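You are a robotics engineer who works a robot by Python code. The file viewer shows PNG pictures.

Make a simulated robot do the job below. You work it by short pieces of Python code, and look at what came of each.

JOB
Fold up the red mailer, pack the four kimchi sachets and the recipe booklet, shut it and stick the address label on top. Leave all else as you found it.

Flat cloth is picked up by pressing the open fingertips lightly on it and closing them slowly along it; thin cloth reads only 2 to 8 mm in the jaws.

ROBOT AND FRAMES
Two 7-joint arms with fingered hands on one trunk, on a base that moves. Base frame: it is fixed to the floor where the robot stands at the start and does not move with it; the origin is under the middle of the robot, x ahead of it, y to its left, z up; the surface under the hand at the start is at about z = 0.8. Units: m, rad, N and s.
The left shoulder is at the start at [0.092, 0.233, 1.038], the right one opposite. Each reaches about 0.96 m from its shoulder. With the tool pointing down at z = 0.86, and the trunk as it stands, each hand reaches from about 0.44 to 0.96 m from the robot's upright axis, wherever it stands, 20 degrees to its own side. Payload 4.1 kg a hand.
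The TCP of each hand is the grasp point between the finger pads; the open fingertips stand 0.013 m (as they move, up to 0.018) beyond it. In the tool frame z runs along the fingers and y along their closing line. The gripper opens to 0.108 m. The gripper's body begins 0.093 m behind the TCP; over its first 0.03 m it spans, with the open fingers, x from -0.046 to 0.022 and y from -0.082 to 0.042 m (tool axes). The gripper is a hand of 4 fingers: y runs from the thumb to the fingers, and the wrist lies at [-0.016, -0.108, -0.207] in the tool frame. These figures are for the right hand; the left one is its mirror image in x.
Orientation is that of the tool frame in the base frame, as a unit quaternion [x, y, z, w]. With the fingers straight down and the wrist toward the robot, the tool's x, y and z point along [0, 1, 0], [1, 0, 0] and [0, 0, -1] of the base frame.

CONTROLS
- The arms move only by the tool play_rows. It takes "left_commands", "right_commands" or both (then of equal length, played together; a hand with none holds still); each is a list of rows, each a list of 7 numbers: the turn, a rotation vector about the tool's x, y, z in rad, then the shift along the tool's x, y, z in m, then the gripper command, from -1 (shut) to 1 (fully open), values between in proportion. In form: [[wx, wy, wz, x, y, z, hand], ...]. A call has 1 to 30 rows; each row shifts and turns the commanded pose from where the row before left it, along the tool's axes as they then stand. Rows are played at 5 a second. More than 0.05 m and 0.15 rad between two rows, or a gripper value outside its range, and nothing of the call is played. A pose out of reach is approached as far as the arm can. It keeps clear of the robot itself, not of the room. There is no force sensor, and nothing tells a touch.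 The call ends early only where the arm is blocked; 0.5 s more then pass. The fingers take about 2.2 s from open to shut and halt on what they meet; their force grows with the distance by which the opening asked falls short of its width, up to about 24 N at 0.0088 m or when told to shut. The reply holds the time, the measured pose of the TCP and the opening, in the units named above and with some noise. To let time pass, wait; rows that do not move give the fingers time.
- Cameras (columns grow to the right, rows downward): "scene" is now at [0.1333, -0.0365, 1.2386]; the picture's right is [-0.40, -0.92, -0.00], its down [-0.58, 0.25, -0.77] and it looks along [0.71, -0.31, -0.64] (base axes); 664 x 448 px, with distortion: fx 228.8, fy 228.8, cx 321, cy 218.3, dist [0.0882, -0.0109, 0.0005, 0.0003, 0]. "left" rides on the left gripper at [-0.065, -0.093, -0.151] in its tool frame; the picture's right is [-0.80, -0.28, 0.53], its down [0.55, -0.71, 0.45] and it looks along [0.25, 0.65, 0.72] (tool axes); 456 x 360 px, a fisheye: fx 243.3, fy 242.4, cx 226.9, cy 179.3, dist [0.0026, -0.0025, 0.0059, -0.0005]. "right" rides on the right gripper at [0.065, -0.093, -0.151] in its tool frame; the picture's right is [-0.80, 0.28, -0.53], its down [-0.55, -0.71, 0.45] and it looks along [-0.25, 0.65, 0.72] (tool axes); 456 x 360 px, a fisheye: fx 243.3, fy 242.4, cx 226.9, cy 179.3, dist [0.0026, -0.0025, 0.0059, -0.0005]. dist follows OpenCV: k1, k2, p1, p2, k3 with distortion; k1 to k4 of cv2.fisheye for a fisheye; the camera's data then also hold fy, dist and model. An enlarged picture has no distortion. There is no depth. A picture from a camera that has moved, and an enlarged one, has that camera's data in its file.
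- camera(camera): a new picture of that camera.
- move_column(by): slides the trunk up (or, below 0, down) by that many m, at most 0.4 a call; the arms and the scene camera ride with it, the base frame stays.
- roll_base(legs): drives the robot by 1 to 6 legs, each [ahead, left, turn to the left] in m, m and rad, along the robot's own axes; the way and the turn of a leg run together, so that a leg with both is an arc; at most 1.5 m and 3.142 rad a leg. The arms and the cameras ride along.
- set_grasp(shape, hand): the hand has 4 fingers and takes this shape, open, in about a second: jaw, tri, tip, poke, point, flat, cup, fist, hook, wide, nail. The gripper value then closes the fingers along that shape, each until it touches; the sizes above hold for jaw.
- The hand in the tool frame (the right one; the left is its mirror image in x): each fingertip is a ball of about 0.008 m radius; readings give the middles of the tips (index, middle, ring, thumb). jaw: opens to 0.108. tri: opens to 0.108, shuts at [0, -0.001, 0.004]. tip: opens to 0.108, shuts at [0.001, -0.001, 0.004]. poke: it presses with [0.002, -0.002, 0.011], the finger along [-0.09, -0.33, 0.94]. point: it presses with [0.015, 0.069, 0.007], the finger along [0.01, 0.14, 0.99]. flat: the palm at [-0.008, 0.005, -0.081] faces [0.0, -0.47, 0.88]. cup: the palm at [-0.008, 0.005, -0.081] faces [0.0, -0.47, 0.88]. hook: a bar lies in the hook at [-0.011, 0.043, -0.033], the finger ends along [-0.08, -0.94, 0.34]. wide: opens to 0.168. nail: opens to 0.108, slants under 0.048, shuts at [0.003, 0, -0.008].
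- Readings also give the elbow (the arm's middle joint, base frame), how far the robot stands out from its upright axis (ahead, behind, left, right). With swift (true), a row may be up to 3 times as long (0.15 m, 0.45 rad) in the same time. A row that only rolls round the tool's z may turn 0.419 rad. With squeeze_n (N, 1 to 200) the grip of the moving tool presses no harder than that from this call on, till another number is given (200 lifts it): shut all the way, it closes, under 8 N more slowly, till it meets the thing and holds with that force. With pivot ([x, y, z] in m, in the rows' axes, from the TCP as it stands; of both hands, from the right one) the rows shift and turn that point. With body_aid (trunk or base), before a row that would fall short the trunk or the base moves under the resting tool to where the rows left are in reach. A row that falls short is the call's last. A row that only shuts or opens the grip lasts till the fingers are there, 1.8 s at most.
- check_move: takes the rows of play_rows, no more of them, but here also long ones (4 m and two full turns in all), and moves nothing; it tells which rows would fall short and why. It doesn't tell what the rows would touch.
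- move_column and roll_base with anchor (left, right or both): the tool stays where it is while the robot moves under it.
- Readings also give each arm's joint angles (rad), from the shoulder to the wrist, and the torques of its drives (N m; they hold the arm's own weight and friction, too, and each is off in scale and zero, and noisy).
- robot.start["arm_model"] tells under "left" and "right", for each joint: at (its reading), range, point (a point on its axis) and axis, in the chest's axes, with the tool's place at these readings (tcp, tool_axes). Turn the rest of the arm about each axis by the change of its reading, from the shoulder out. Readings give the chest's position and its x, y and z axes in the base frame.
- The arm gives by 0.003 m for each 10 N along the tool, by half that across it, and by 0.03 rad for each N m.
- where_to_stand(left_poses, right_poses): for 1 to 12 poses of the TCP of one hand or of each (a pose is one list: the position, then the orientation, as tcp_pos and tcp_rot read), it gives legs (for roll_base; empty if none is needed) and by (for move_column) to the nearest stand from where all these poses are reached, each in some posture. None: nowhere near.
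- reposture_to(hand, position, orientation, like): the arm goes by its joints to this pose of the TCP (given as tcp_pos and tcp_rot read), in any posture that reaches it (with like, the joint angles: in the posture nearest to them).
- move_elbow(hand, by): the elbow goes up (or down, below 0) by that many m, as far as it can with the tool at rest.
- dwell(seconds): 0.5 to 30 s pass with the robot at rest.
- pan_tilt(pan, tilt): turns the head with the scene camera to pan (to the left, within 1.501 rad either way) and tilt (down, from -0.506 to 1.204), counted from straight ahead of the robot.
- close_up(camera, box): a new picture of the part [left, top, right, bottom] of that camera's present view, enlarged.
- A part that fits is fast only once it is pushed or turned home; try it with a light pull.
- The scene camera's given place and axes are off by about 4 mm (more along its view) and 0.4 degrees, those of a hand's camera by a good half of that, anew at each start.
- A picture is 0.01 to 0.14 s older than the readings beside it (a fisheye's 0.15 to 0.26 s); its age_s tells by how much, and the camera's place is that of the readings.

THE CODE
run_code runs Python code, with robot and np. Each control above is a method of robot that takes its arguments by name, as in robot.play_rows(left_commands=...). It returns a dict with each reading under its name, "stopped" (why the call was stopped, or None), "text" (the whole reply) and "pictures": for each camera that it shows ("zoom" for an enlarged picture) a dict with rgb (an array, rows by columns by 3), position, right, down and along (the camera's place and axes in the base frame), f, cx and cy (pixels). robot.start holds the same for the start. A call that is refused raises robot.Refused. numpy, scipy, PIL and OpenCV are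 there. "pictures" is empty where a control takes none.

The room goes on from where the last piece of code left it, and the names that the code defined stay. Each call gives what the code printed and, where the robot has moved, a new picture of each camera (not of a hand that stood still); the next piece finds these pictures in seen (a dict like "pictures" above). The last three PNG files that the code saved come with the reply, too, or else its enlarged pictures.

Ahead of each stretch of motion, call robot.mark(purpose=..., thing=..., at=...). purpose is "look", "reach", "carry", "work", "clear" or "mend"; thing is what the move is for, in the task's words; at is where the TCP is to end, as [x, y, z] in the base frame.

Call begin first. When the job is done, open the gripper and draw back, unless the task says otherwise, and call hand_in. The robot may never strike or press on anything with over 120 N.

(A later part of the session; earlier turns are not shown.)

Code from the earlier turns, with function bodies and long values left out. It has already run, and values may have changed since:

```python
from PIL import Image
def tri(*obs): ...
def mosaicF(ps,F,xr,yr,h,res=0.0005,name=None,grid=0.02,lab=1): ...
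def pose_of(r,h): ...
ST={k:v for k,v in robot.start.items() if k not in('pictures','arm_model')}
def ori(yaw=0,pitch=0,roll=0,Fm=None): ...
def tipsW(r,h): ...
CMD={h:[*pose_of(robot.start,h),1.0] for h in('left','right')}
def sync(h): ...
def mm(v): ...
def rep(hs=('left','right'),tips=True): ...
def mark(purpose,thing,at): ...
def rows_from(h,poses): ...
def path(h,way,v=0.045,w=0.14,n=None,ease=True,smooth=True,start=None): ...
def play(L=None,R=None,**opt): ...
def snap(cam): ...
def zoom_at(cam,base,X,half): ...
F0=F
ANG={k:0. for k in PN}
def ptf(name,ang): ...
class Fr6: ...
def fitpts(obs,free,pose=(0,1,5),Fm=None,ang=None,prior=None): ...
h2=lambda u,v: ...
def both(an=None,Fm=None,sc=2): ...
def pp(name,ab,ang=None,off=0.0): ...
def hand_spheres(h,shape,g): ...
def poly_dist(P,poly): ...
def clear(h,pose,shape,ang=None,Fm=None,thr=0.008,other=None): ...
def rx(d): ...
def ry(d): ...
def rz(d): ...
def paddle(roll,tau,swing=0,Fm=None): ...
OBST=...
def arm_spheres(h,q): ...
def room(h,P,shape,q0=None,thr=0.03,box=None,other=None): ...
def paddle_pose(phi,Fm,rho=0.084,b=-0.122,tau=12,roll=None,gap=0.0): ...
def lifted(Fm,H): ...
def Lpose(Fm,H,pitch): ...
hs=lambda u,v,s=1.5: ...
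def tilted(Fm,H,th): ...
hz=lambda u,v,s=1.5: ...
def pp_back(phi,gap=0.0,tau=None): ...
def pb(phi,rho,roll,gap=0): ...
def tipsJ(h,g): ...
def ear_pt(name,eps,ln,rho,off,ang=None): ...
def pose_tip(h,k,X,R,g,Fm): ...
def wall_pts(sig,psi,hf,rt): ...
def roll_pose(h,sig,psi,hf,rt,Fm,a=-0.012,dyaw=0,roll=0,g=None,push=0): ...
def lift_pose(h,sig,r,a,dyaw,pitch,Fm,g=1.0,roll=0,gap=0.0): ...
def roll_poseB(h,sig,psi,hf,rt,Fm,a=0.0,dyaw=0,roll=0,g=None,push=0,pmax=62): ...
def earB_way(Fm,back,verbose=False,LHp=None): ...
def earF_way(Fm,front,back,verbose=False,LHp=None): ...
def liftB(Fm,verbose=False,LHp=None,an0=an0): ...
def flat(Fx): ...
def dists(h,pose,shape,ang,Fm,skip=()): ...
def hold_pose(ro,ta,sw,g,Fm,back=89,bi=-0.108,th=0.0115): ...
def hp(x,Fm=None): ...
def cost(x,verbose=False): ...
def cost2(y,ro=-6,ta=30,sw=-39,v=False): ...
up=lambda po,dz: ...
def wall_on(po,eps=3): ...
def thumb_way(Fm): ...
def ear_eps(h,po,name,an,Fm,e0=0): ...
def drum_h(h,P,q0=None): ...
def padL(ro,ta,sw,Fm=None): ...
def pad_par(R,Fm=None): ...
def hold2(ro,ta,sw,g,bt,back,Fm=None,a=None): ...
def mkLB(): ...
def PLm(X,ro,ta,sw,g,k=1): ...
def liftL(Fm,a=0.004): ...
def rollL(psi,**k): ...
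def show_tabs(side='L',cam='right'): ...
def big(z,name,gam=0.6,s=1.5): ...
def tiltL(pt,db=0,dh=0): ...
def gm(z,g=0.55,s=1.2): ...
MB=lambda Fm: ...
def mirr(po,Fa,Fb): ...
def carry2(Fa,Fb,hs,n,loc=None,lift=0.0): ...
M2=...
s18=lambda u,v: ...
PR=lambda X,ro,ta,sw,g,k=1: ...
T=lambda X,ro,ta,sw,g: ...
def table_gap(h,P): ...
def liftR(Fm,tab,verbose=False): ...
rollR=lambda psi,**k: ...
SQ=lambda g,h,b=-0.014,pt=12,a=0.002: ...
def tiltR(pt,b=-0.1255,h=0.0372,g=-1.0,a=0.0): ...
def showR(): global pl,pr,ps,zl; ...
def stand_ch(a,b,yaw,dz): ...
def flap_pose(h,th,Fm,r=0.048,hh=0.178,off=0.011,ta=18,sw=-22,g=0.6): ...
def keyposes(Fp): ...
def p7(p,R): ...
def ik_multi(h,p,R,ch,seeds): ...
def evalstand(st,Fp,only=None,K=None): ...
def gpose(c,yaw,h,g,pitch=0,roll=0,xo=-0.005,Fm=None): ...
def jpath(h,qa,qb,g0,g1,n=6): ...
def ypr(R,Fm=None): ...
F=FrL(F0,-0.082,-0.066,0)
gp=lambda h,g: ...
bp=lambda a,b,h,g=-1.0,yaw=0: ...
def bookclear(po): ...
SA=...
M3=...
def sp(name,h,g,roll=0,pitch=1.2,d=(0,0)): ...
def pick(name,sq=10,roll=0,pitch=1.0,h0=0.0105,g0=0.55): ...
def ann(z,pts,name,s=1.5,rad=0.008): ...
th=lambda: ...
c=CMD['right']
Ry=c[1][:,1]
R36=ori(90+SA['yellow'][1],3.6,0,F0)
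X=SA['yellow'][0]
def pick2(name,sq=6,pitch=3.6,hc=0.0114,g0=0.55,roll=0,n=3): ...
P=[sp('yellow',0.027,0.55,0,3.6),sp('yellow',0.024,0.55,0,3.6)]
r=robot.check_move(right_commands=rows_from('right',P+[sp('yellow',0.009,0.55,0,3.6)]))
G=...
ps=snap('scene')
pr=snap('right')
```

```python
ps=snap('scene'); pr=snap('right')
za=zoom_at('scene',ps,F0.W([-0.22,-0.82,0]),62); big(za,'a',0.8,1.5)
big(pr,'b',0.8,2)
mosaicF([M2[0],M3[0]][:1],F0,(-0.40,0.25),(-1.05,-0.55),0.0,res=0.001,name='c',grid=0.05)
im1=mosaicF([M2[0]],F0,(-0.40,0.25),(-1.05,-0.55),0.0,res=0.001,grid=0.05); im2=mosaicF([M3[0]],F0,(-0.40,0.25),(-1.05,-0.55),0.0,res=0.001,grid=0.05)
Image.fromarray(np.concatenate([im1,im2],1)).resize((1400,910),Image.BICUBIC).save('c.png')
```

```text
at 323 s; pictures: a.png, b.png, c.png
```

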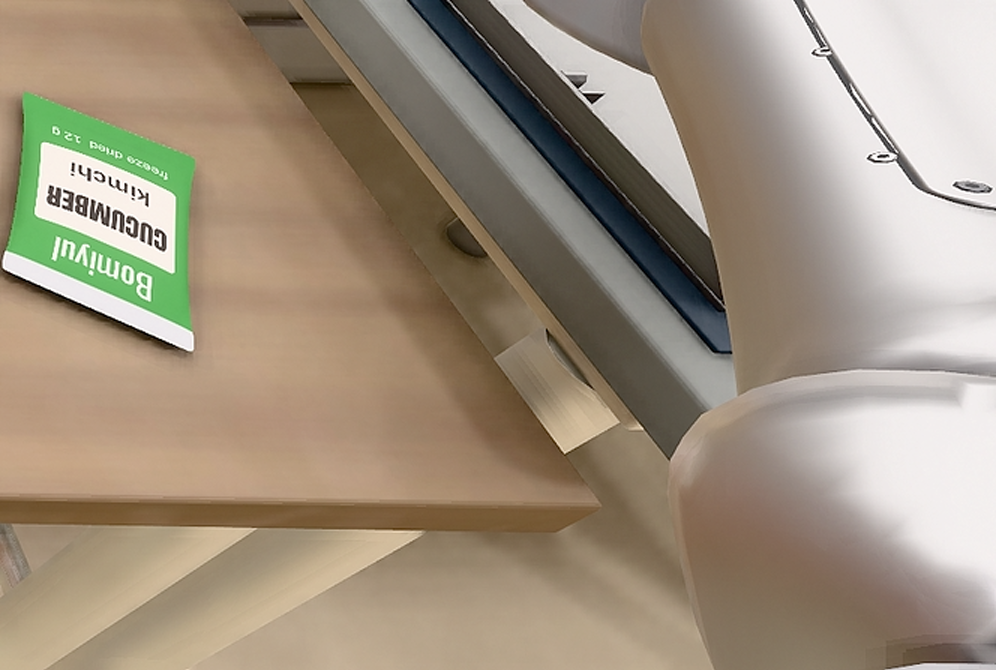

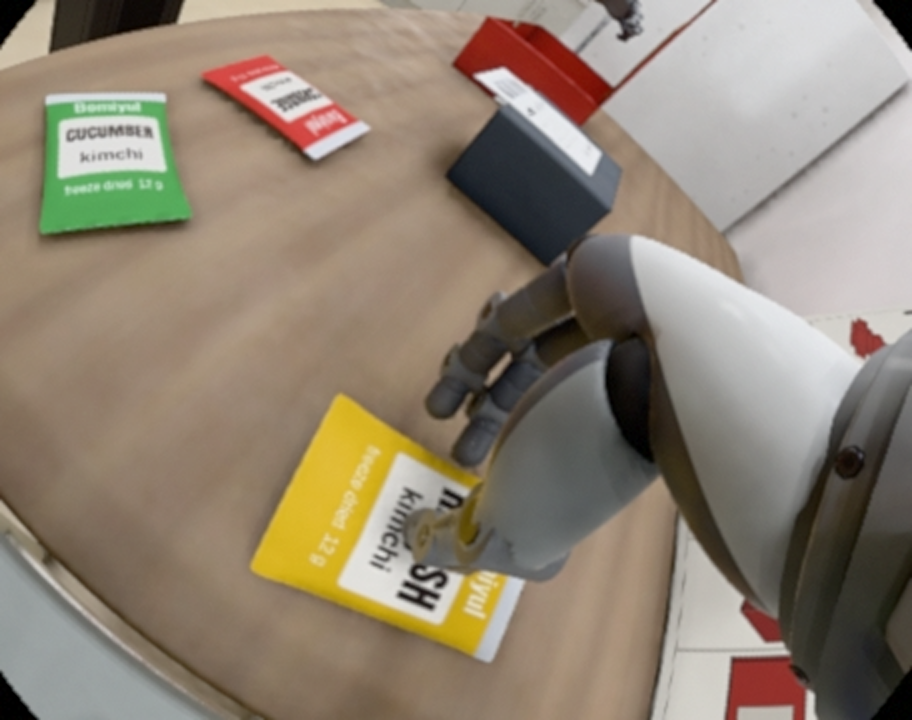

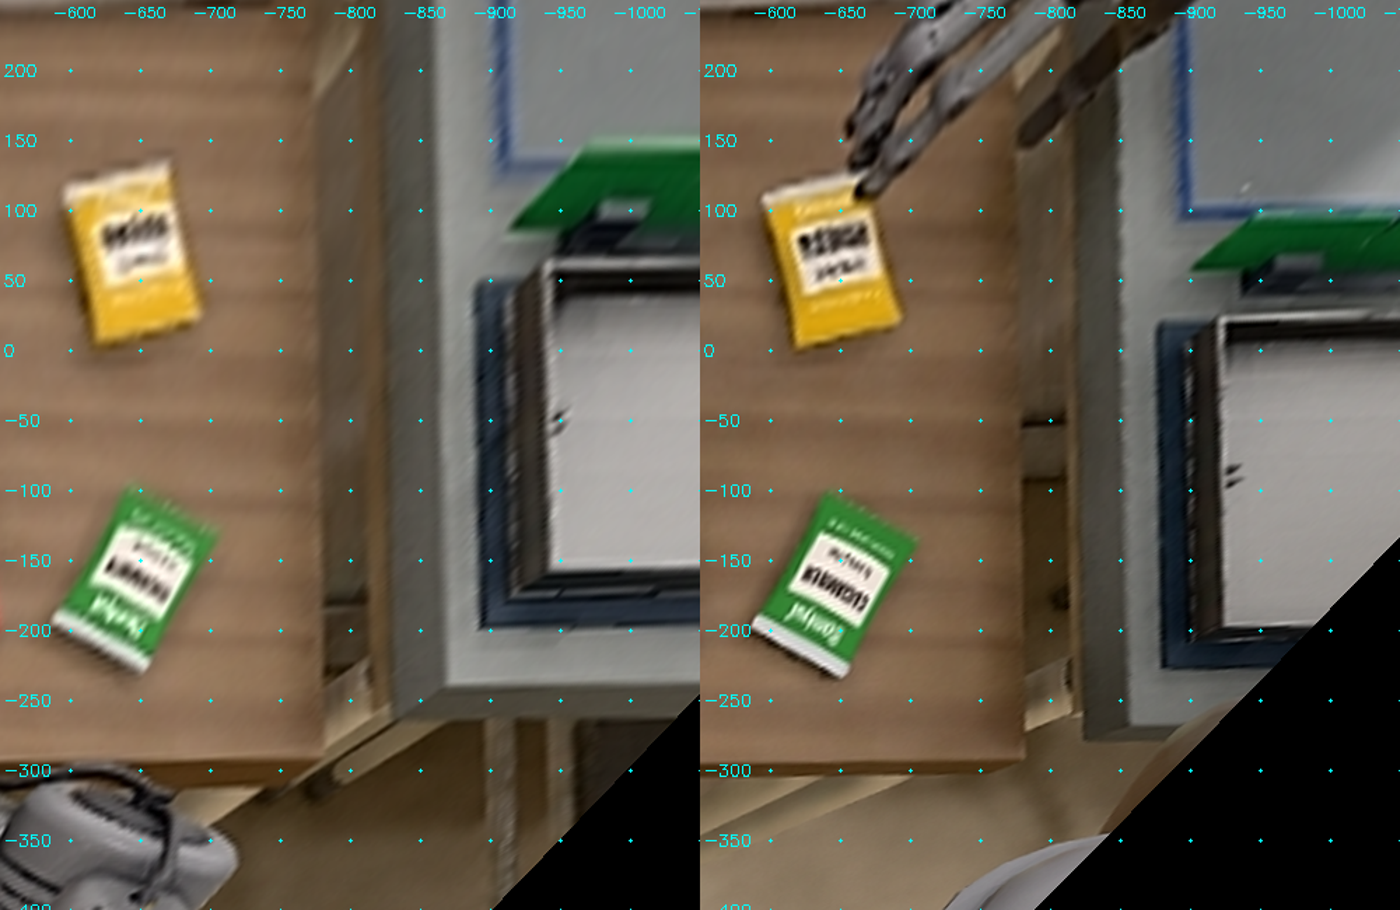

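```python
OBST['bench']=([-0.305,-1.9,0.03],[0.44,-0.782,0.068]); OBST['tray']=([-0.25,-1.9,0.0],[0.08,-0.82,0.125])
def sg(c,yaw,s,h,g,pitch=0.9,roll=0,Fm=None):
    "hand across a sachet with centre c and yaw, s along its axis from the centre"
    c=np.array(c)+s*np.array([np.cos(np.radians(yaw)),np.sin(np.radians(yaw))]); return gpose(c,90+yaw,h,g,pitch,roll,xo=-0.002,Fm=Fm)
c=CMD['right']; dF=lambda a,b,h:F0.R@np.array([a,b,h])
Rn=ori(95,1,0,F0)
mark('mend','yellow kimchi sachet',c[0]+dF(-0.06,0.03,-0.012))
P1=path('right',[(c[0]+dF(-0.004,0.002,-0.011),c[1],-1),(c[0]+dF(-0.06,0.032,-0.013),Rn,-1)],v=0.02)
e=P1[-1]
gc,gy=SA['green']
P2=path('right',[(e[0]+dF(-0.012,0.0,0.018),Rn,0.3),sg(gc+[0.03,0],gy*0.6,0.02,0.05,0.7),sg(gc,gy,0.02,0.03,0.7)],v=0.025,start=(e[0],e[1],-0.2))
room('right',P1+P2,'jaw',thr=0.05); r=robot.check_move(right_commands=rows_from('right',P1+[(e[0],e[1],0.2)]+P2)); print(r['text'][:100]); assert r['text'].startswith('every')
play(R=P1); print(ST['right_opening'])
mark('reach','green kimchi sachet',P2[-1][0])
play(R=[(e[0],e[1],0.2)]+[(p_,R_,max(g_,0.2)) for p_,R_,g_ in P2],squeeze_n=200)
rep(('right',)); ps=snap('scene'); pr=snap('right')
mosaicF([pr],F0,(-0.34,-0.06),(-0.76,-0.44),0.0,res=0.0004,grid=0.02,name='b'); mosaicF([pr],F0,(-0.26,-0.08),(-0.73,-0.55),0.005,res=0.0003,grid=0.02,name='c')
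```

```text
right rows 13 ik err 0.0002 q [ 0.1   1.83 -0.9   1.81 -0.34  0.54  1.38] {'table': (0.023, 'index', 4), 'tray': (0.01, 'drum', 1)}
every row is in reach
right fingertips at the last pose, as now bent (base frame): [[0.44, -0.669, 0
0.0035
right tcp [ -72.9 -585.3   28.7] meas-cmd [-0.2 -0.6 -1.3] rot err [-0.001  0.001  0.004] open 0.0924 tri
   tips tool [[10.9, 53.0, 3.8], [-8.8, 52.4, 4.3], [-26.8, -6.9, -60.7], [-5.5, -54.6, 2.0]] 
   tips F [[-56.8, -533.5, 25.8], [-39.8, -543.5, 25.3], [-53.1, -605.1, 89.2], [-94.4, -635.7, 25.8]]
   q [ 0.09  1.85 -0.91  1.83 -0.3   0.52  1.35] tau [7.54, 21.25, 8.86, 1.05, 0.87, 0.09, -0.03] elbow [-0.37 -0.74  0.44]
t 327.7
at 328 s; pictures: scene, right, b.png, c.png
```

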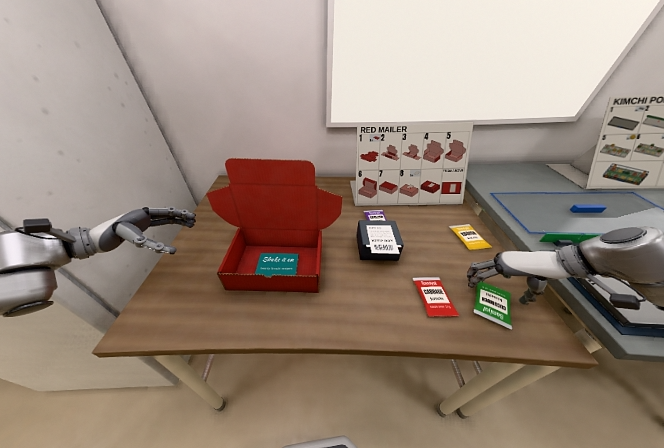

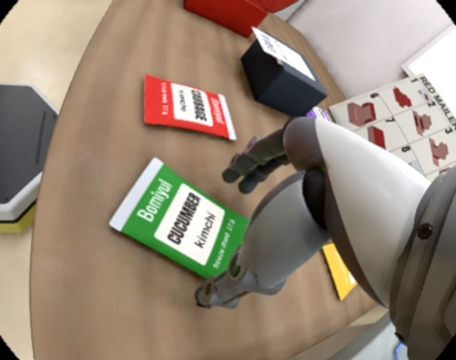

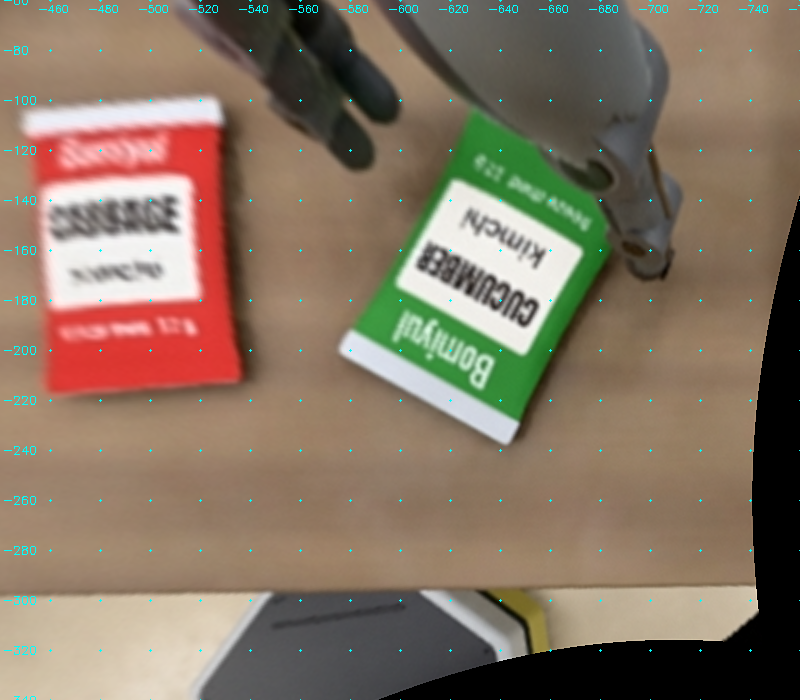

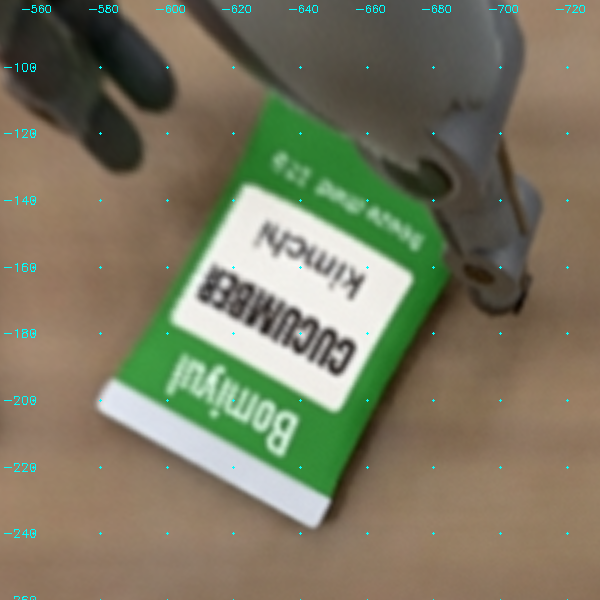

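```python
EDGE=-0.2955
def gop(o): return (o-0.0547)/0.0543
def slide(c0,y0,way,s=0.02,hh=0.0118,o=0.067,v=0.03):
    "cage the sachet and slide it through centres and yaws"
    dz=pose_of(ST,'right')[0][2]-CMD['right'][0][2]; h=hh-dz
    play(R=[sg(c0,y0,s,h+0.005,gop(0.084)),sg(c0,y0,s,h,gop(0.080)),sg(c0,y0,s,h,gop(o)),sg(c0,y0,s,h,gop(o))],squeeze_n=200)
    print('cage',th(),ST['right_opening'],mm(pose_of(ST,'right')[0]-CMD['right'][0]))
    P=path('right',[sg(c,y,s,h,gop(o)) for c,y in way],v=v,w=0.1)
    play(R=P); print('slid',th(),ST['right_opening'],mm(pose_of(ST,'right')[0]-CMD['right'][0]),ST['t'])
sync('right'); gc,gy=np.array([-0.1722,-0.6392]),-29.0
tgt=np.array([EDGE+0.016,-0.64])
P=[sg(gc,gy,0.02,0.012,0.3),sg(tgt,0,0.02,0.012,0.3),sg(tgt,0,-0.035,0.0,0.3)]; room('right',P,'jaw',thr=0.05); r=robot.check_move(right_commands=rows_from('right',P)); print(r['text'][:60]); assert r['text'].startswith('every')
mark('carry','green kimchi sachet',P[1][0])
slide(gc,gy,[(tgt,0)],v=0.022)
ps=snap('scene'); pr=snap('right')
def edgeview(b,name='b'):
    i1=mosaicF([pr],F0,(-0.36,-0.19),(b-0.075,b+0.075),0.0,res=0.0003,grid=0.01); i2=mosaicF([pr],F0,(-0.36,-0.19),(b-0.075,b+0.075),0.005,res=0.0003,grid=0.01)
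    Image.fromarray(np.concatenate([i1,i2],1)).save(name+'.png')
edgeview(-0.64)
```

```text
right rows 3 ik err 0.0002 q [-0.16  2.01 -1.01  2.07 -0.14  0.59  0.6 ] {'table': (0.003, 'mid', 2), 'tray': (0.008, 'drum', 0)}
every row is in reach
right fingertips at the last pose, as 
cage [9.  9.9 9.1] 0.0692 [-1.   1.   0.6]
slid [ 9.5 10.2  9. ] 0.0659 [-1.7  0.6  1.1] 331.4
at 331 s; pictures: scene, right, b.png
```

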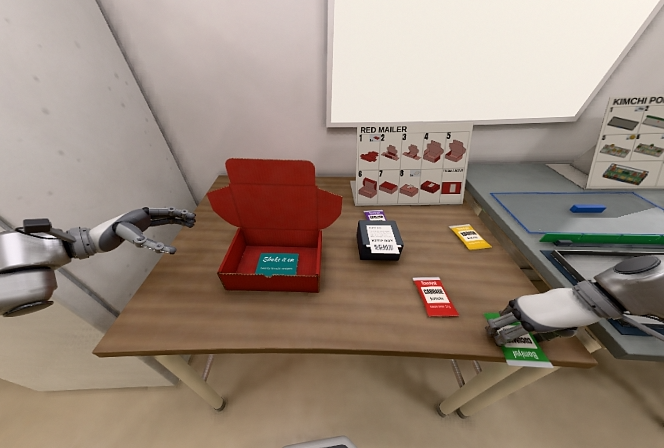

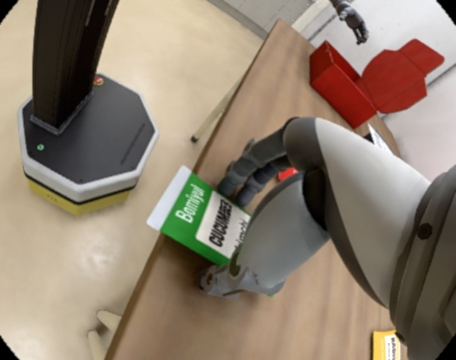

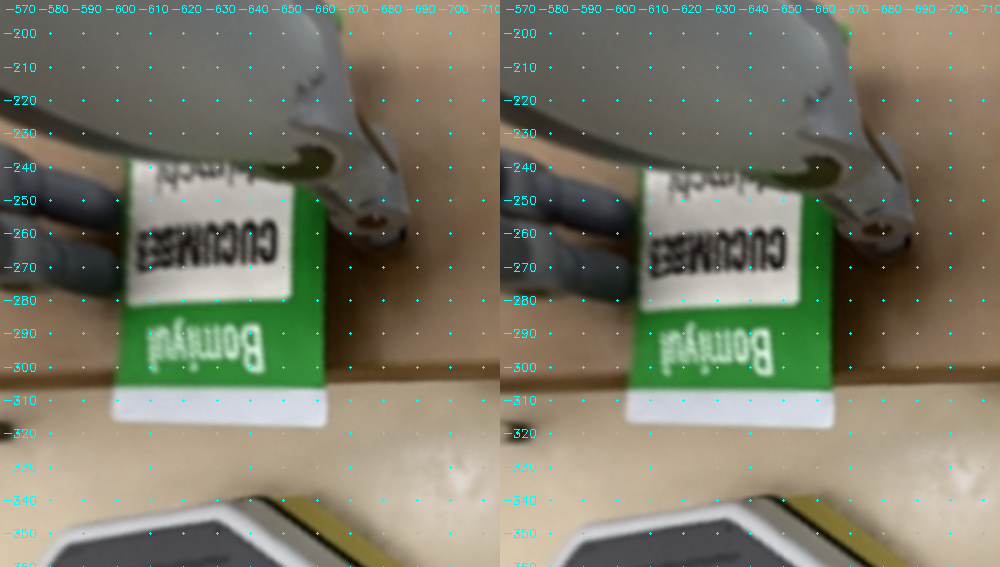

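```python
X=pose_of(ST,'right')[0]; pl=snap('left')
zs=zoom_at('scene',ps,X,34); big(zs,'a',0.7,1.5); zl=zoom_at('left',pl,X,19); big(zl,'b',0.7,1.8); zr=zoom_at('right',pr,X,70); big(zr,'c',0.7,1.8)
rep(('right',))
```

```text
right tcp [-181.2 -573.7   12.9] meas-cmd [-1.7  0.3  1.1] rot err [ 0.005 -0.009  0.   ] open 0.0659 tri
   tips tool [[10.2, 40.0, 3.7], [-8.8, 40.3, 3.2], [-27.2, -6.7, -62.2], [-4.3, -41.8, 3.5]] 
   tips F [[-191.4, -533.7, 9.5], [-172.4, -533.4, 10.2], [-154.6, -581.1, 75.3], [-176.9, -615.5, 9.0]]
   q [-0.04  1.94 -0.95  1.95 -0.32  0.69  0.86] tau [5.37, 18.66, 6.3, 1.2, 0.61, 0.46, 0.01] elbow [-0.38 -0.74  0.47]
t 331.4
at 331 s; pictures: a.png, b.png, c.png
```

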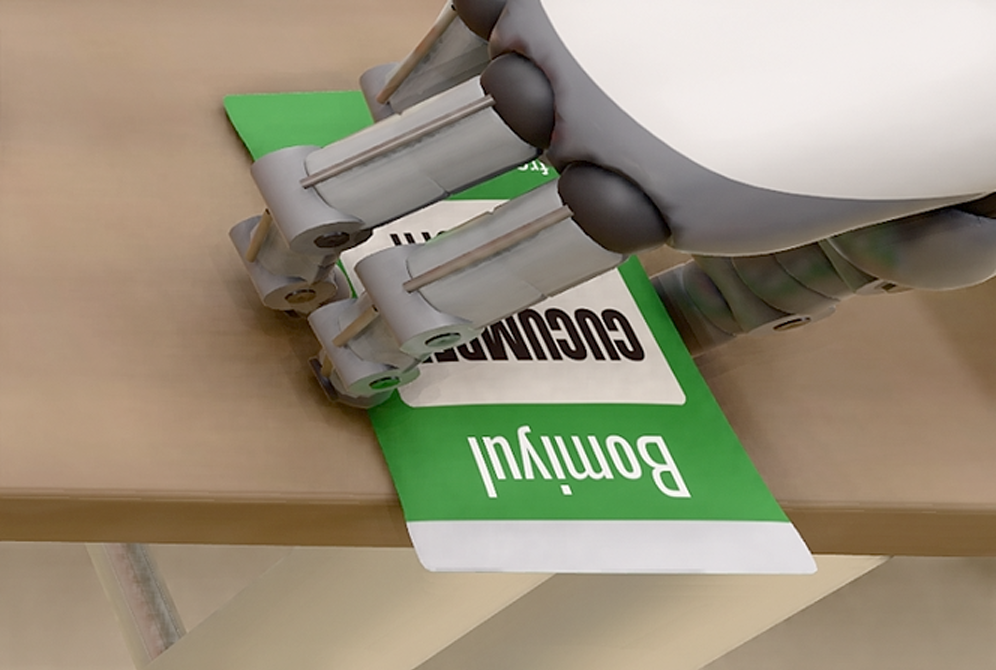

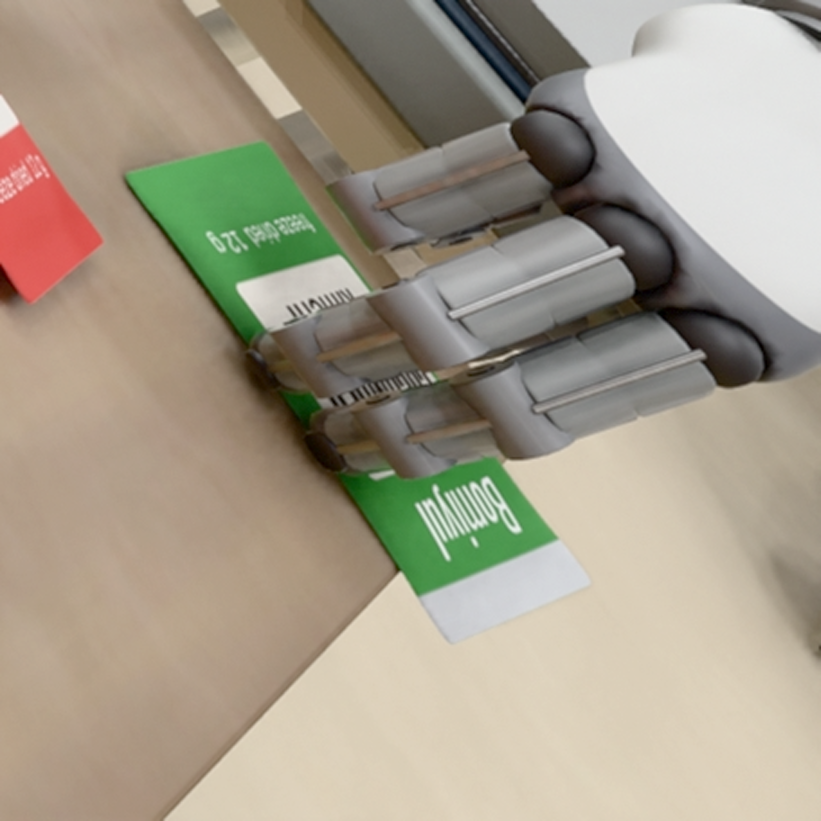

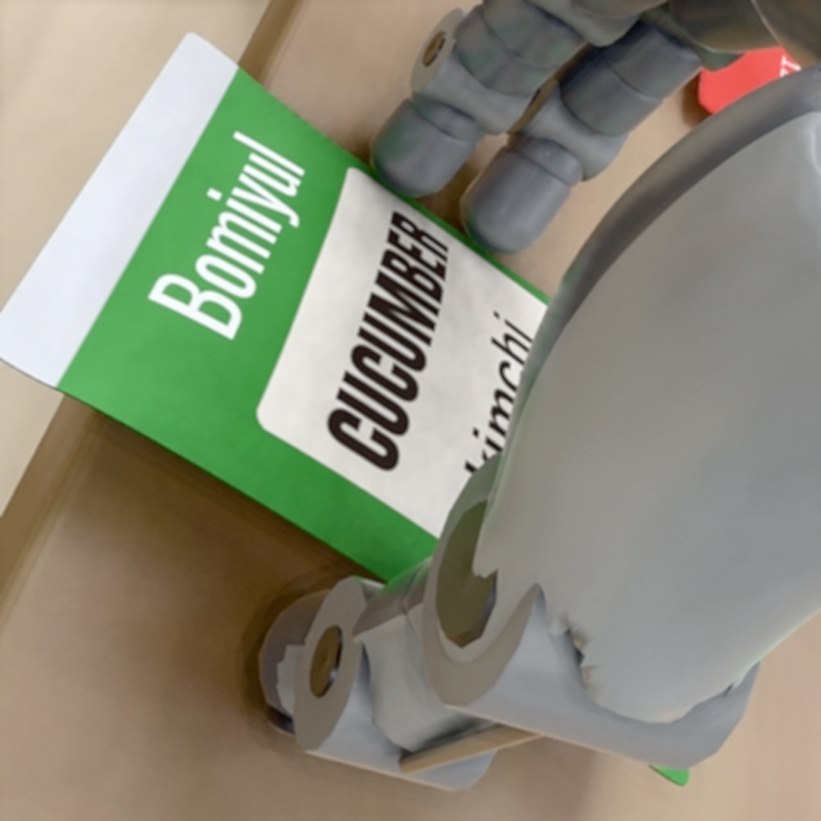

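```python
c=CMD['right']
mark('carry','green kimchi sachet',F.W([0.005,0.036,0.025]))
P=[(c[0]+dF(a,0,h),c[1],gop(o)) for a,h,o in ((0.002,0,0.060),(0.006,0,0.054),(0.011,0,0.048),(0.016,0.0005,0.042),(0.021,0.001,0.036),(0.025,0.002,0.030))]
play(R=P+[P[-1]],squeeze_n=10)
rep(('right',))
def look3():
    global ps,pr,pl,zs,zl,zr
    ps=snap('scene'); pr=snap('right'); pl=snap('left'); X=pose_of(ST,'right')[0]+[0,0,0.015]
    zs=zoom_at('scene',ps,X,34); big(zs,'a',0.7,1.5); zl=zoom_at('left',pl,X,22); big(zl,'b',0.7,1.6); big(pr,'c',0.7,2)
look3()
```

```text
right tcp [-156.7 -572.6   13.9] meas-cmd [-2.2  1.4  0.1] rot err [ 0.005 -0.005  0.   ] open 0.0289 tri
   tips tool [[9.5, 18.7, 3.2], [-8.8, 18.1, 3.0], [-28.2, -6.0, -67.6], [0.0, -16.1, 1.5]] 
   tips F [[-166.2, -553.8, 10.8], [-147.9, -554.4, 11.1], [-128.9, -579.3, 81.6], [-156.7, -588.6, 12.2]]
   q [ 0.01  1.88 -0.91  1.88 -0.42  0.75  0.99] tau [5.9, 20.9, 7.57, 1.37, 0.98, 0.23, -0.11] elbow [-0.38 -0.75  0.45]
t 333.2
at 333 s; pictures: scene, right, a.png, b.png, c.png
```

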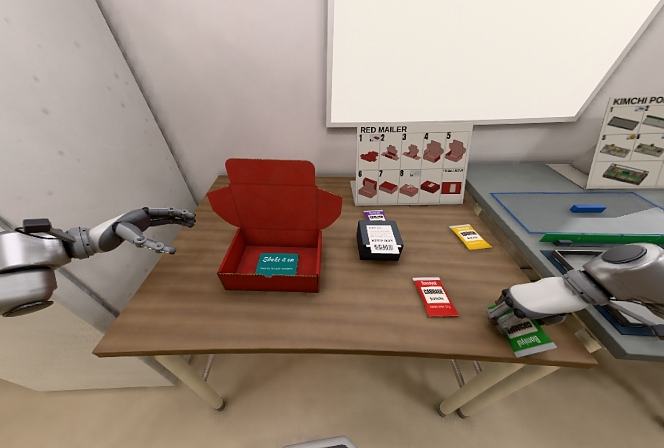

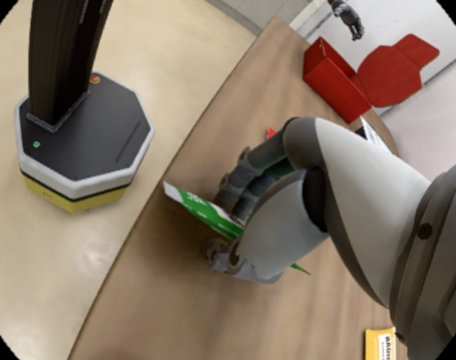

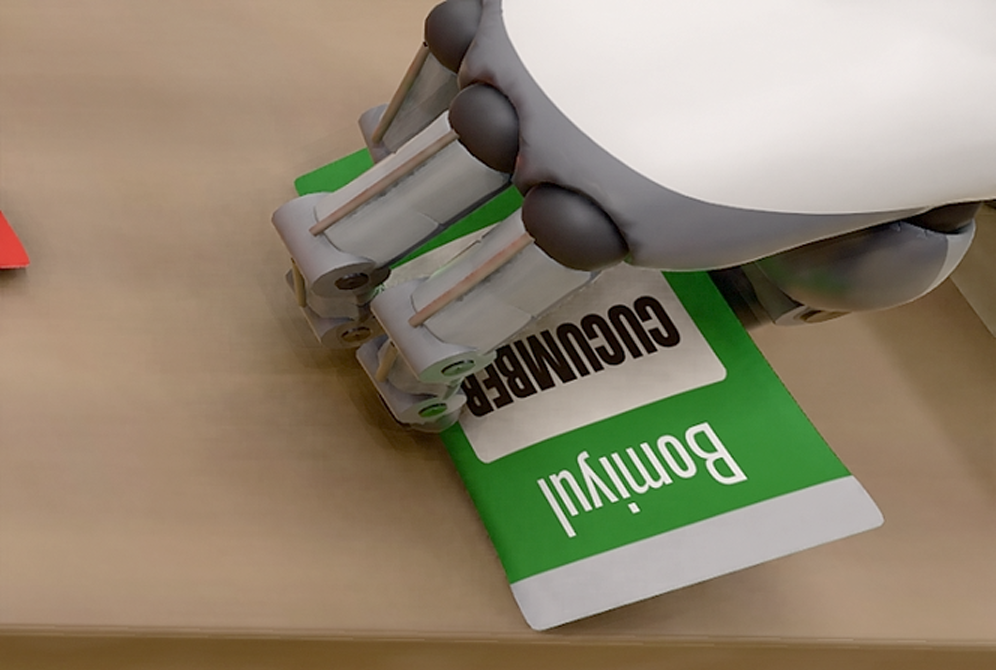

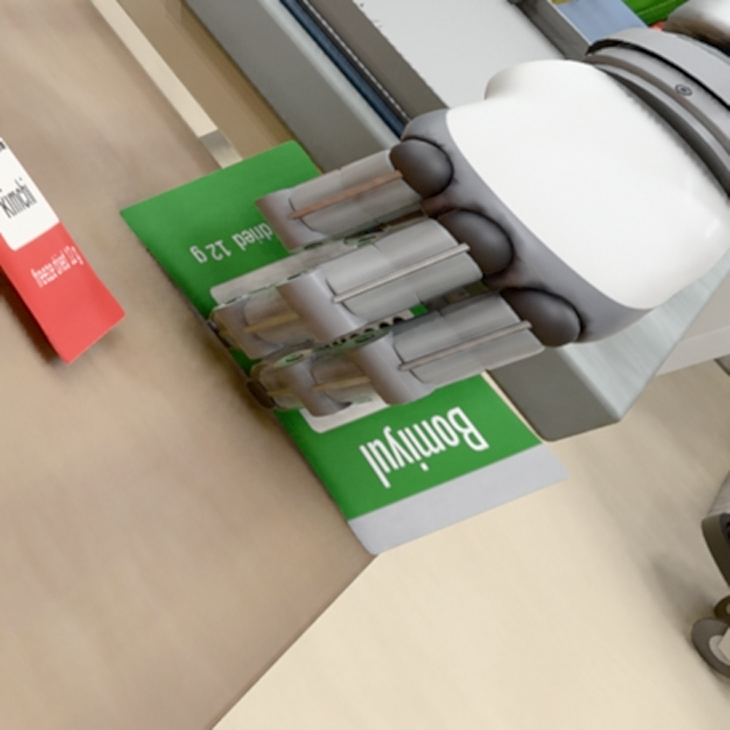

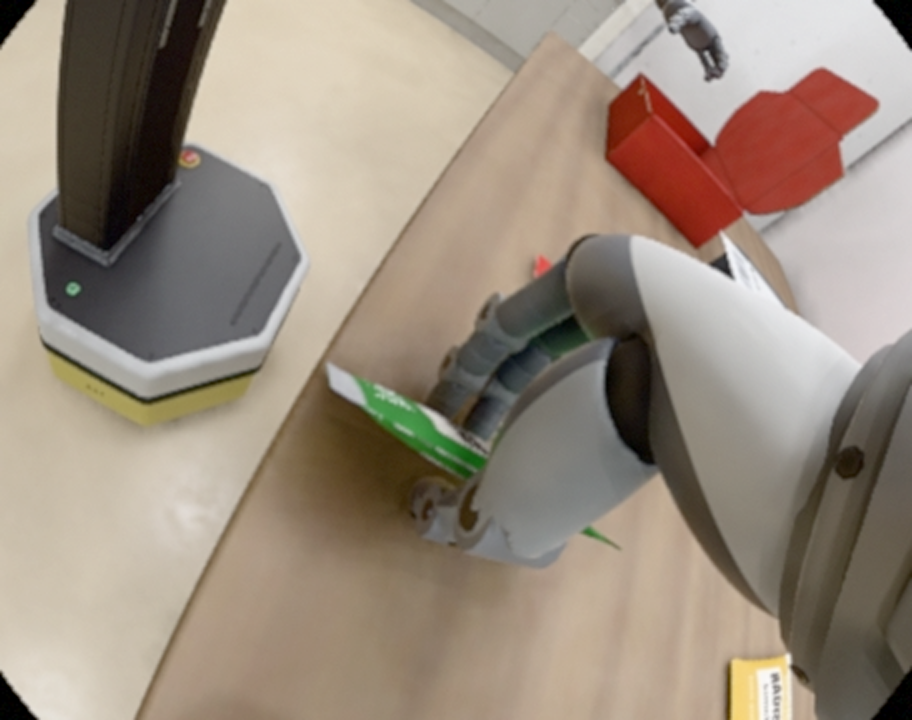

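```python
c=CMD['right']
play(R=[(c[0]+dF(0.003,0,0.001),c[1],gop(0.023)),(c[0]+dF(0.006,0,0.003),c[1],gop(0.016)),(c[0]+dF(0.008,0,0.004),c[1],-1.0),(c[0]+dF(0.008,0,0.004),c[1],-1.0),(c[0]+dF(0.008,0,0.004),c[1],-1.0)],squeeze_n=8)
print(ST['right_opening'],mm(ST['right_fingertips']).tolist())
c=tuple(CMD['right'])
play(R=[(c[0]+dF(a,0,h),c[1],-1.0) for a,h in ((0.001,0.003),(0.004,0.009),(0.01,0.02))])
rep(('right',)); look3()
```

```text
0.0081 [[9.6, 9.2, 3.5], [-10.2, 10.4, 3.8], [-26.7, -7.9, -61.7], [0.5, -12.3, 3.2]]
right tcp [-138.4 -572.6   37.2] meas-cmd [-1.9  1.4 -0.6] rot err [ 0.005 -0.005  0.   ] open 0.0062 tri
   tips tool [[10.1, 8.7, 4.0], [-8.8, 8.6, 4.0], [-27.2, -4.3, -71.6], [1.1, -11.9, 2.4]] 
   tips F [[-148.5, -563.9, 33.2], [-129.6, -564.0, 33.3], [-111.6, -577.7, 108.9], [-139.5, -584.5, 34.7]]
   q [ 0.05  1.89 -0.88  1.85 -0.44  0.81  1.05] tau [7.34, 20.12, 8.2, 0.46, 1.07, 0.3, -0.11] elbow [-0.38 -0.74  0.46]
t 335.8
at 336 s; pictures: scene, right, a.png, b.png, c.png
```

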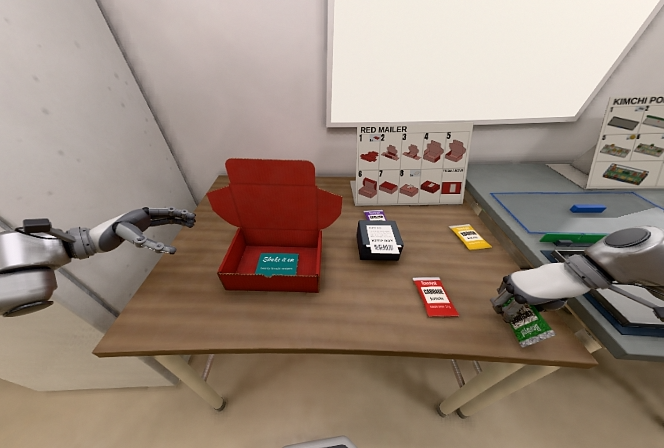

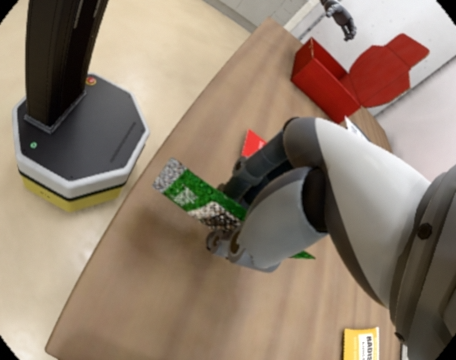

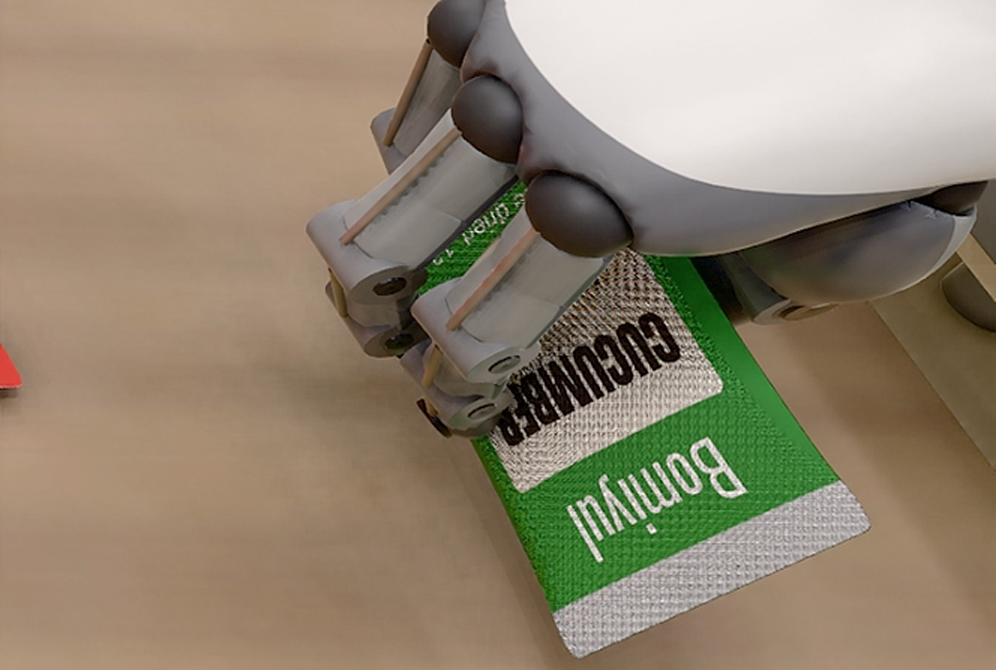

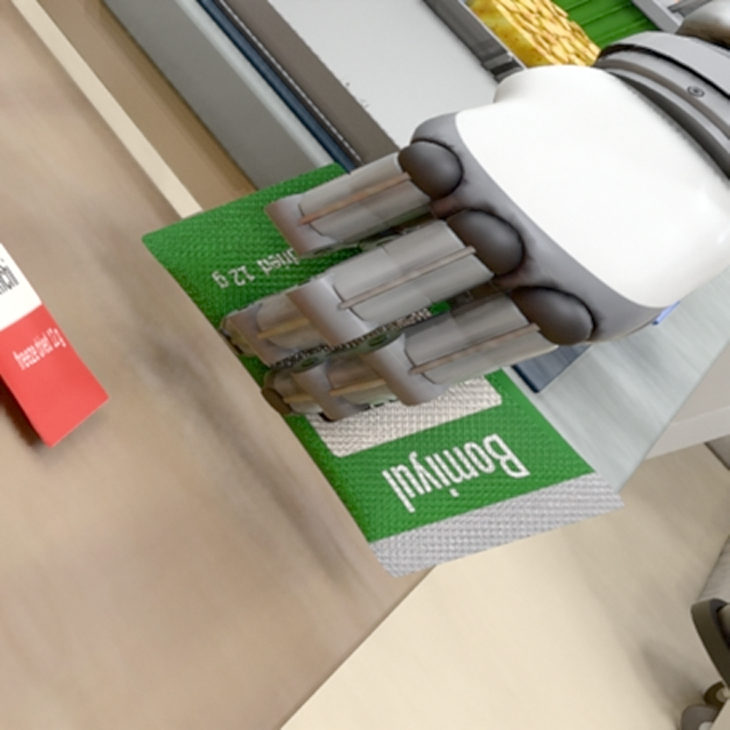

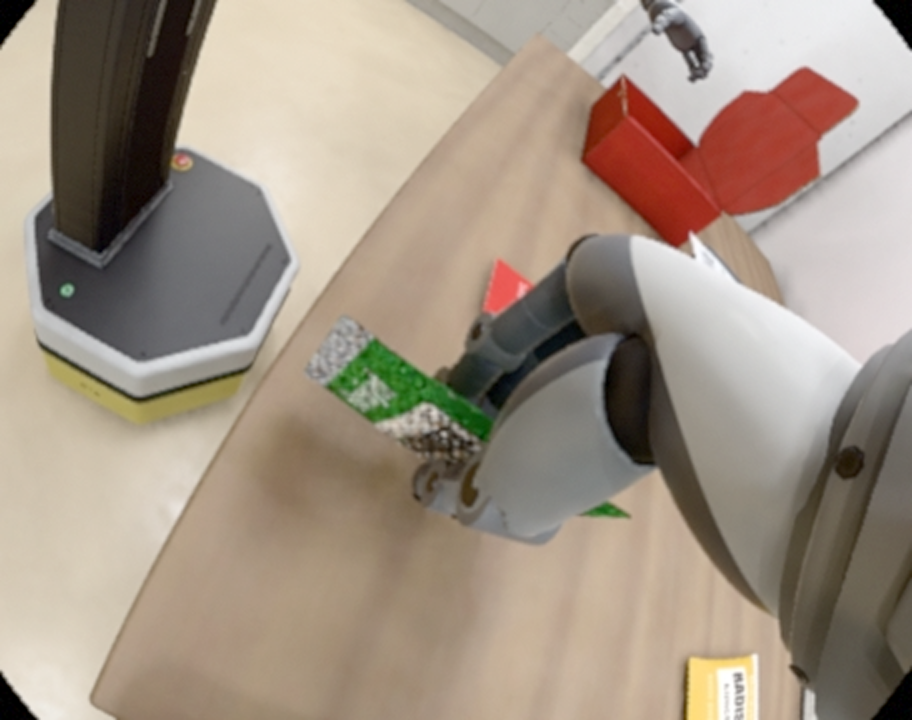

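```python
s16=lambda u,v:((u+.5)/1.6-.5,(v+.5)/1.6-.5)
p,R=pose_of(ST,'right')
for a_,b_ in (((575,660),(392,578)),((872,528),(623,505))):
    X,e=tri((zs,hs(*a_)),(zl,s16(*b_))); print(mm(R.T@(X-p)),e)
X,e=tri((pr,h2(305,372)),(zs,hs(575,660))); print(mm(R.T@(X-p)),e); X,e=tri((pr,h2(343,316)),(zs,hs(872,528))); print(mm(R.T@(X-p)),e)
X,e=tri((pr,h2(630,516)),(zl,s16(141,238))); print('far low',mm(R.T@(X-p)),e)
zs=zoom_at('scene',ps,F.W([0,0,0.03]),50); mosaicF([zs],F,(-0.1,0.1),(-0.14,0.14),0.010,res=0.0003,grid=0.02,name='a')
```

```text
[63.1  4.9 16.6] [0.0022, 0.0022]
[ 63.4 -16.7 -54.3] [0.0022, 0.0022]
[63.3  6.9 12.1] [0.0007, 0.0007]
[ 63.6 -15.3 -57.4] [0.0011, 0.0011]
far low [-62.4  12.6  -4.5] [0.0259, 0.0259]
at 336 s; pictures: a.png
```

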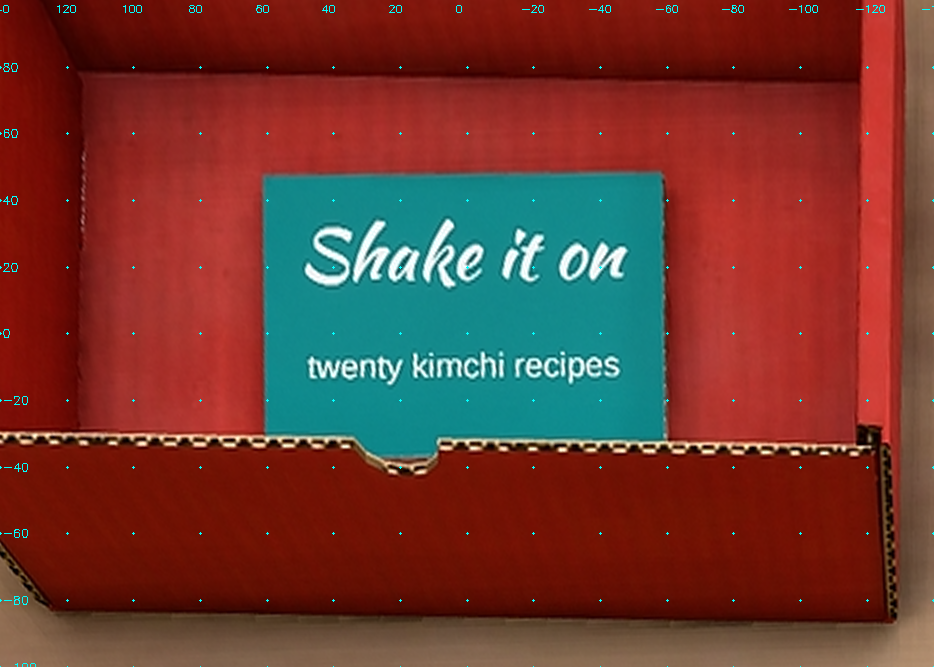

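```python
def fpose(a,b,h,g,pitch,yaw=86,roll=-3): return pose_tip('right',(0,1),np.array([a,b,h]),ori(yaw,pitch,roll,F),g,F)
def place_paths(bf,hs,xc=0.008,ac=0.004,pt=14,hth=None):
    "bf: where the fingertips stand, hs: height of what lies below"
    a=ac+xc; hf=hs+0.0135; hth=hth or hf
    pre=[fpose(a-0.03,-0.13,0.125,-0.9,8),fpose(a-0.006,bf-0.035,0.112,-0.9,pt),fpose(a,bf-0.004,0.07,-0.9,pt),fpose(a,bf,hf+0.012,-0.9,pt),fpose(a,bf,hf,-0.9,pt)]
    pre=[(p_,R_,-1.0) for p_,R_,_ in pre]
    gs=np.linspace(-0.9,0.5,9)[1:]; rel=[]
    for g in gs:
        u=(g+0.9)/1.4; span=0.017+0.105*(g+1)/2; ht=hf-0.004*(1-u)+(hth-hf)*u
        rel.append(fpose(a,bf,hf,g,min(pt,np.degrees(np.arcsin(np.clip((hf-ht+0.0013)/span,-1,1))))))
    return pre,rel
pre,rel=place_paths(0.062,0.010)
c=CMD['right']
P=path('right',[(c[0]+dF(0.03,0.03,0.05),ori(89,3,0,F0),-1.0),gpose([-0.14,-0.42],88,0.125,-1,5,-2)]+pre,v=0.04)
print(len(P)); q=room('right',P+rel,'jaw',thr=0.04,box={})
for po in P[-7:]+rel: print(mm(F.L(po[0])),ypr(po[1],F),[x for x in clear('right',(po[0],po[1],max(po[2],-0.9)),'jaw',None,F,0.012) if 'table' not in x])
r=robot.check_move(right_commands=rows_from('right',P+rel)); print(r['text'][:60])
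```

```text
20
right rows 28 ik err 0.0001 q [ 1.19  0.54 -1.24  1.42 -1.67  0.82  2.78] {'lid': (-0.03, 'drum', 25), 'tuck': (-0.023, 'drum', 26), 'dustR': (-0.03, 'drum', 24), 'table': (0.026, 'thumb', 19)}
[-11.7 -92.9 126.3] [86. 10. -3.] []
[ -5.7 -51.3 123.5] [86. 11. -3.] []
[ -0.  -12.9 119. ] [86. 13. -3.] []
[  5.2  18.5 112.2] [86. 14. -3.] []
[10.3 43.8 80.6] [86. 14. -3.] []
[10.6 50.6 42.3] [86. 14. -3.] []
[10.6 50.7 24.8] [86. 14. -3.] ['thumbtip-base 7']
[10.3 46.3 25.1] [86.  9. -3.] ['thumbtip-base 8']
[10.  41.7 25.3] [86.  6. -3.] ['thumbtip-base 8']
[ 9.7 37.2 25.6] [86.  4. -3.] ['thumbtip-base 9']
[ 9.3 32.5 25.8] [86.  3. -3.] ['thumbtip-base 10']
[ 9.  27.9 26.1] [86.  2. -3.] ['thumbtip-base 10']
[ 8.6 23.3 26.3] [86.  2. -3.] ['thumbtip-base 11']
[ 8.3 18.6 26.6] [86.  1. -3.] ['thumbtip-base 12']
[ 8.  14.  26.8] [86.  1. -3.] ['indextip-base 12']
every row is in reach
right fingertips at the last pose, as
at 336 s; pictures: scene
```

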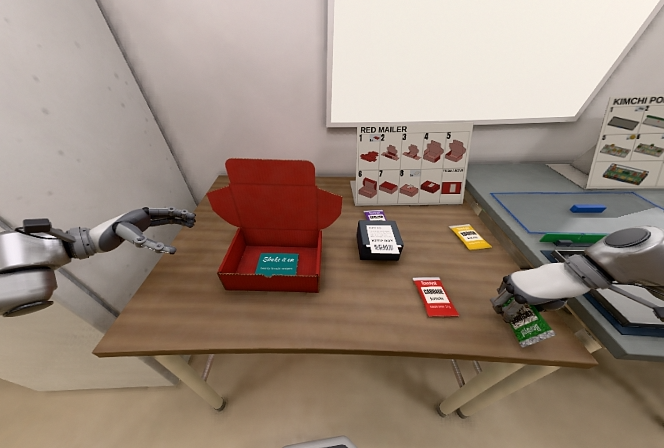

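```python
rep()
print(ANG)
print(OBST)
ps=snap('scene'); big(ps,'a',0.8,2)
pl=snap('left'); big(pl,'b',0.8,2)
pr=snap('right'); big(pr,'c',0.8,2)
```

```text
left tcp [-29.5 206.6 174.3] meas-cmd [-1.9 -1.2  0. ] rot err [ 0.001  0.001 -0.001] open 0.0890 jaw
   tips tool [[-9.2, 50.8, 5.1], [9.8, 51.8, 4.3], [28.5, 51.4, 1.0], [5.9, -51.3, 2.8]] 
   tips F [[21.4, 200.3, 181.7], [22.4, 207.7, 164.1], [21.8, 217.2, 147.7], [-80.7, 204.3, 167.3]]
   q [ 1.12  1.56 -1.74  1.94  0.7   0.53  1.93] tau [13.92, 8.73, 8.14, 1.6, -0.31, 0.94, 0.02] elbow [-0.43  0.47  0.41]
right tcp [-138.4 -572.6   37.2] meas-cmd [-1.9  1.4 -0.6] rot err [ 0.005 -0.005  0.   ] open 0.0062 tri
   tips tool [[10.1, 8.7, 4.0], [-8.8, 8.6, 4.0], [-27.2, -4.3, -71.6], [1.1, -11.9, 2.4]] 
   tips F [[-148.5, -563.9, 33.2], [-129.6, -564.0, 33.3], [-111.6, -577.7, 108.9], [-139.5, -584.5, 34.7]]
   q [ 0.05  1.89 -0.88  1.85 -0.44  0.81  1.05] tau [7.34, 20.12, 8.2, 0.46, 1.07, 0.3, -0.11] elbow [-0.38 -0.74  0.46]
t 335.8
{'base': 0.0, 'front': 88, 'back': 87, 'lid': np.float64(2.569162378607663), 'tuck': 0.0, 'earFL': 90, 'earBL': 90, 'sideL': 90, 'rimL': 90, 'innerL': 90, 'dustL': 0.0, 'earFR': 90, 'earBR': 90, 'sideR': 90, 'rimR': 90, 'innerR': 90, 'dustR': 0.0}
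{'disp': ([-0.075, -0.44, 0], [0.068, -0.318, 0.073]), 'fridge': ([-0.182, 0.465, -0.8], [0.5, 1.2, 1.2]), 'card': ([0.225, -0.76, 0], [0.41, -0.325, 0.3]), 'wall': ([0.445, -2, -1], [0.6, 2, 2]), 'table': ([-0.307, -0.77, -0.03], [0.435, 0.297, 0]), 'bench': ([-0.305, -1.9, 0.03], [0.44, -0.782, 0.068]), 'tray': ([-0.25, -1.9, 0.0], [0.08, -0.82, 0.125])}
at 336 s; pictures: a.png, b.png, c.png
```

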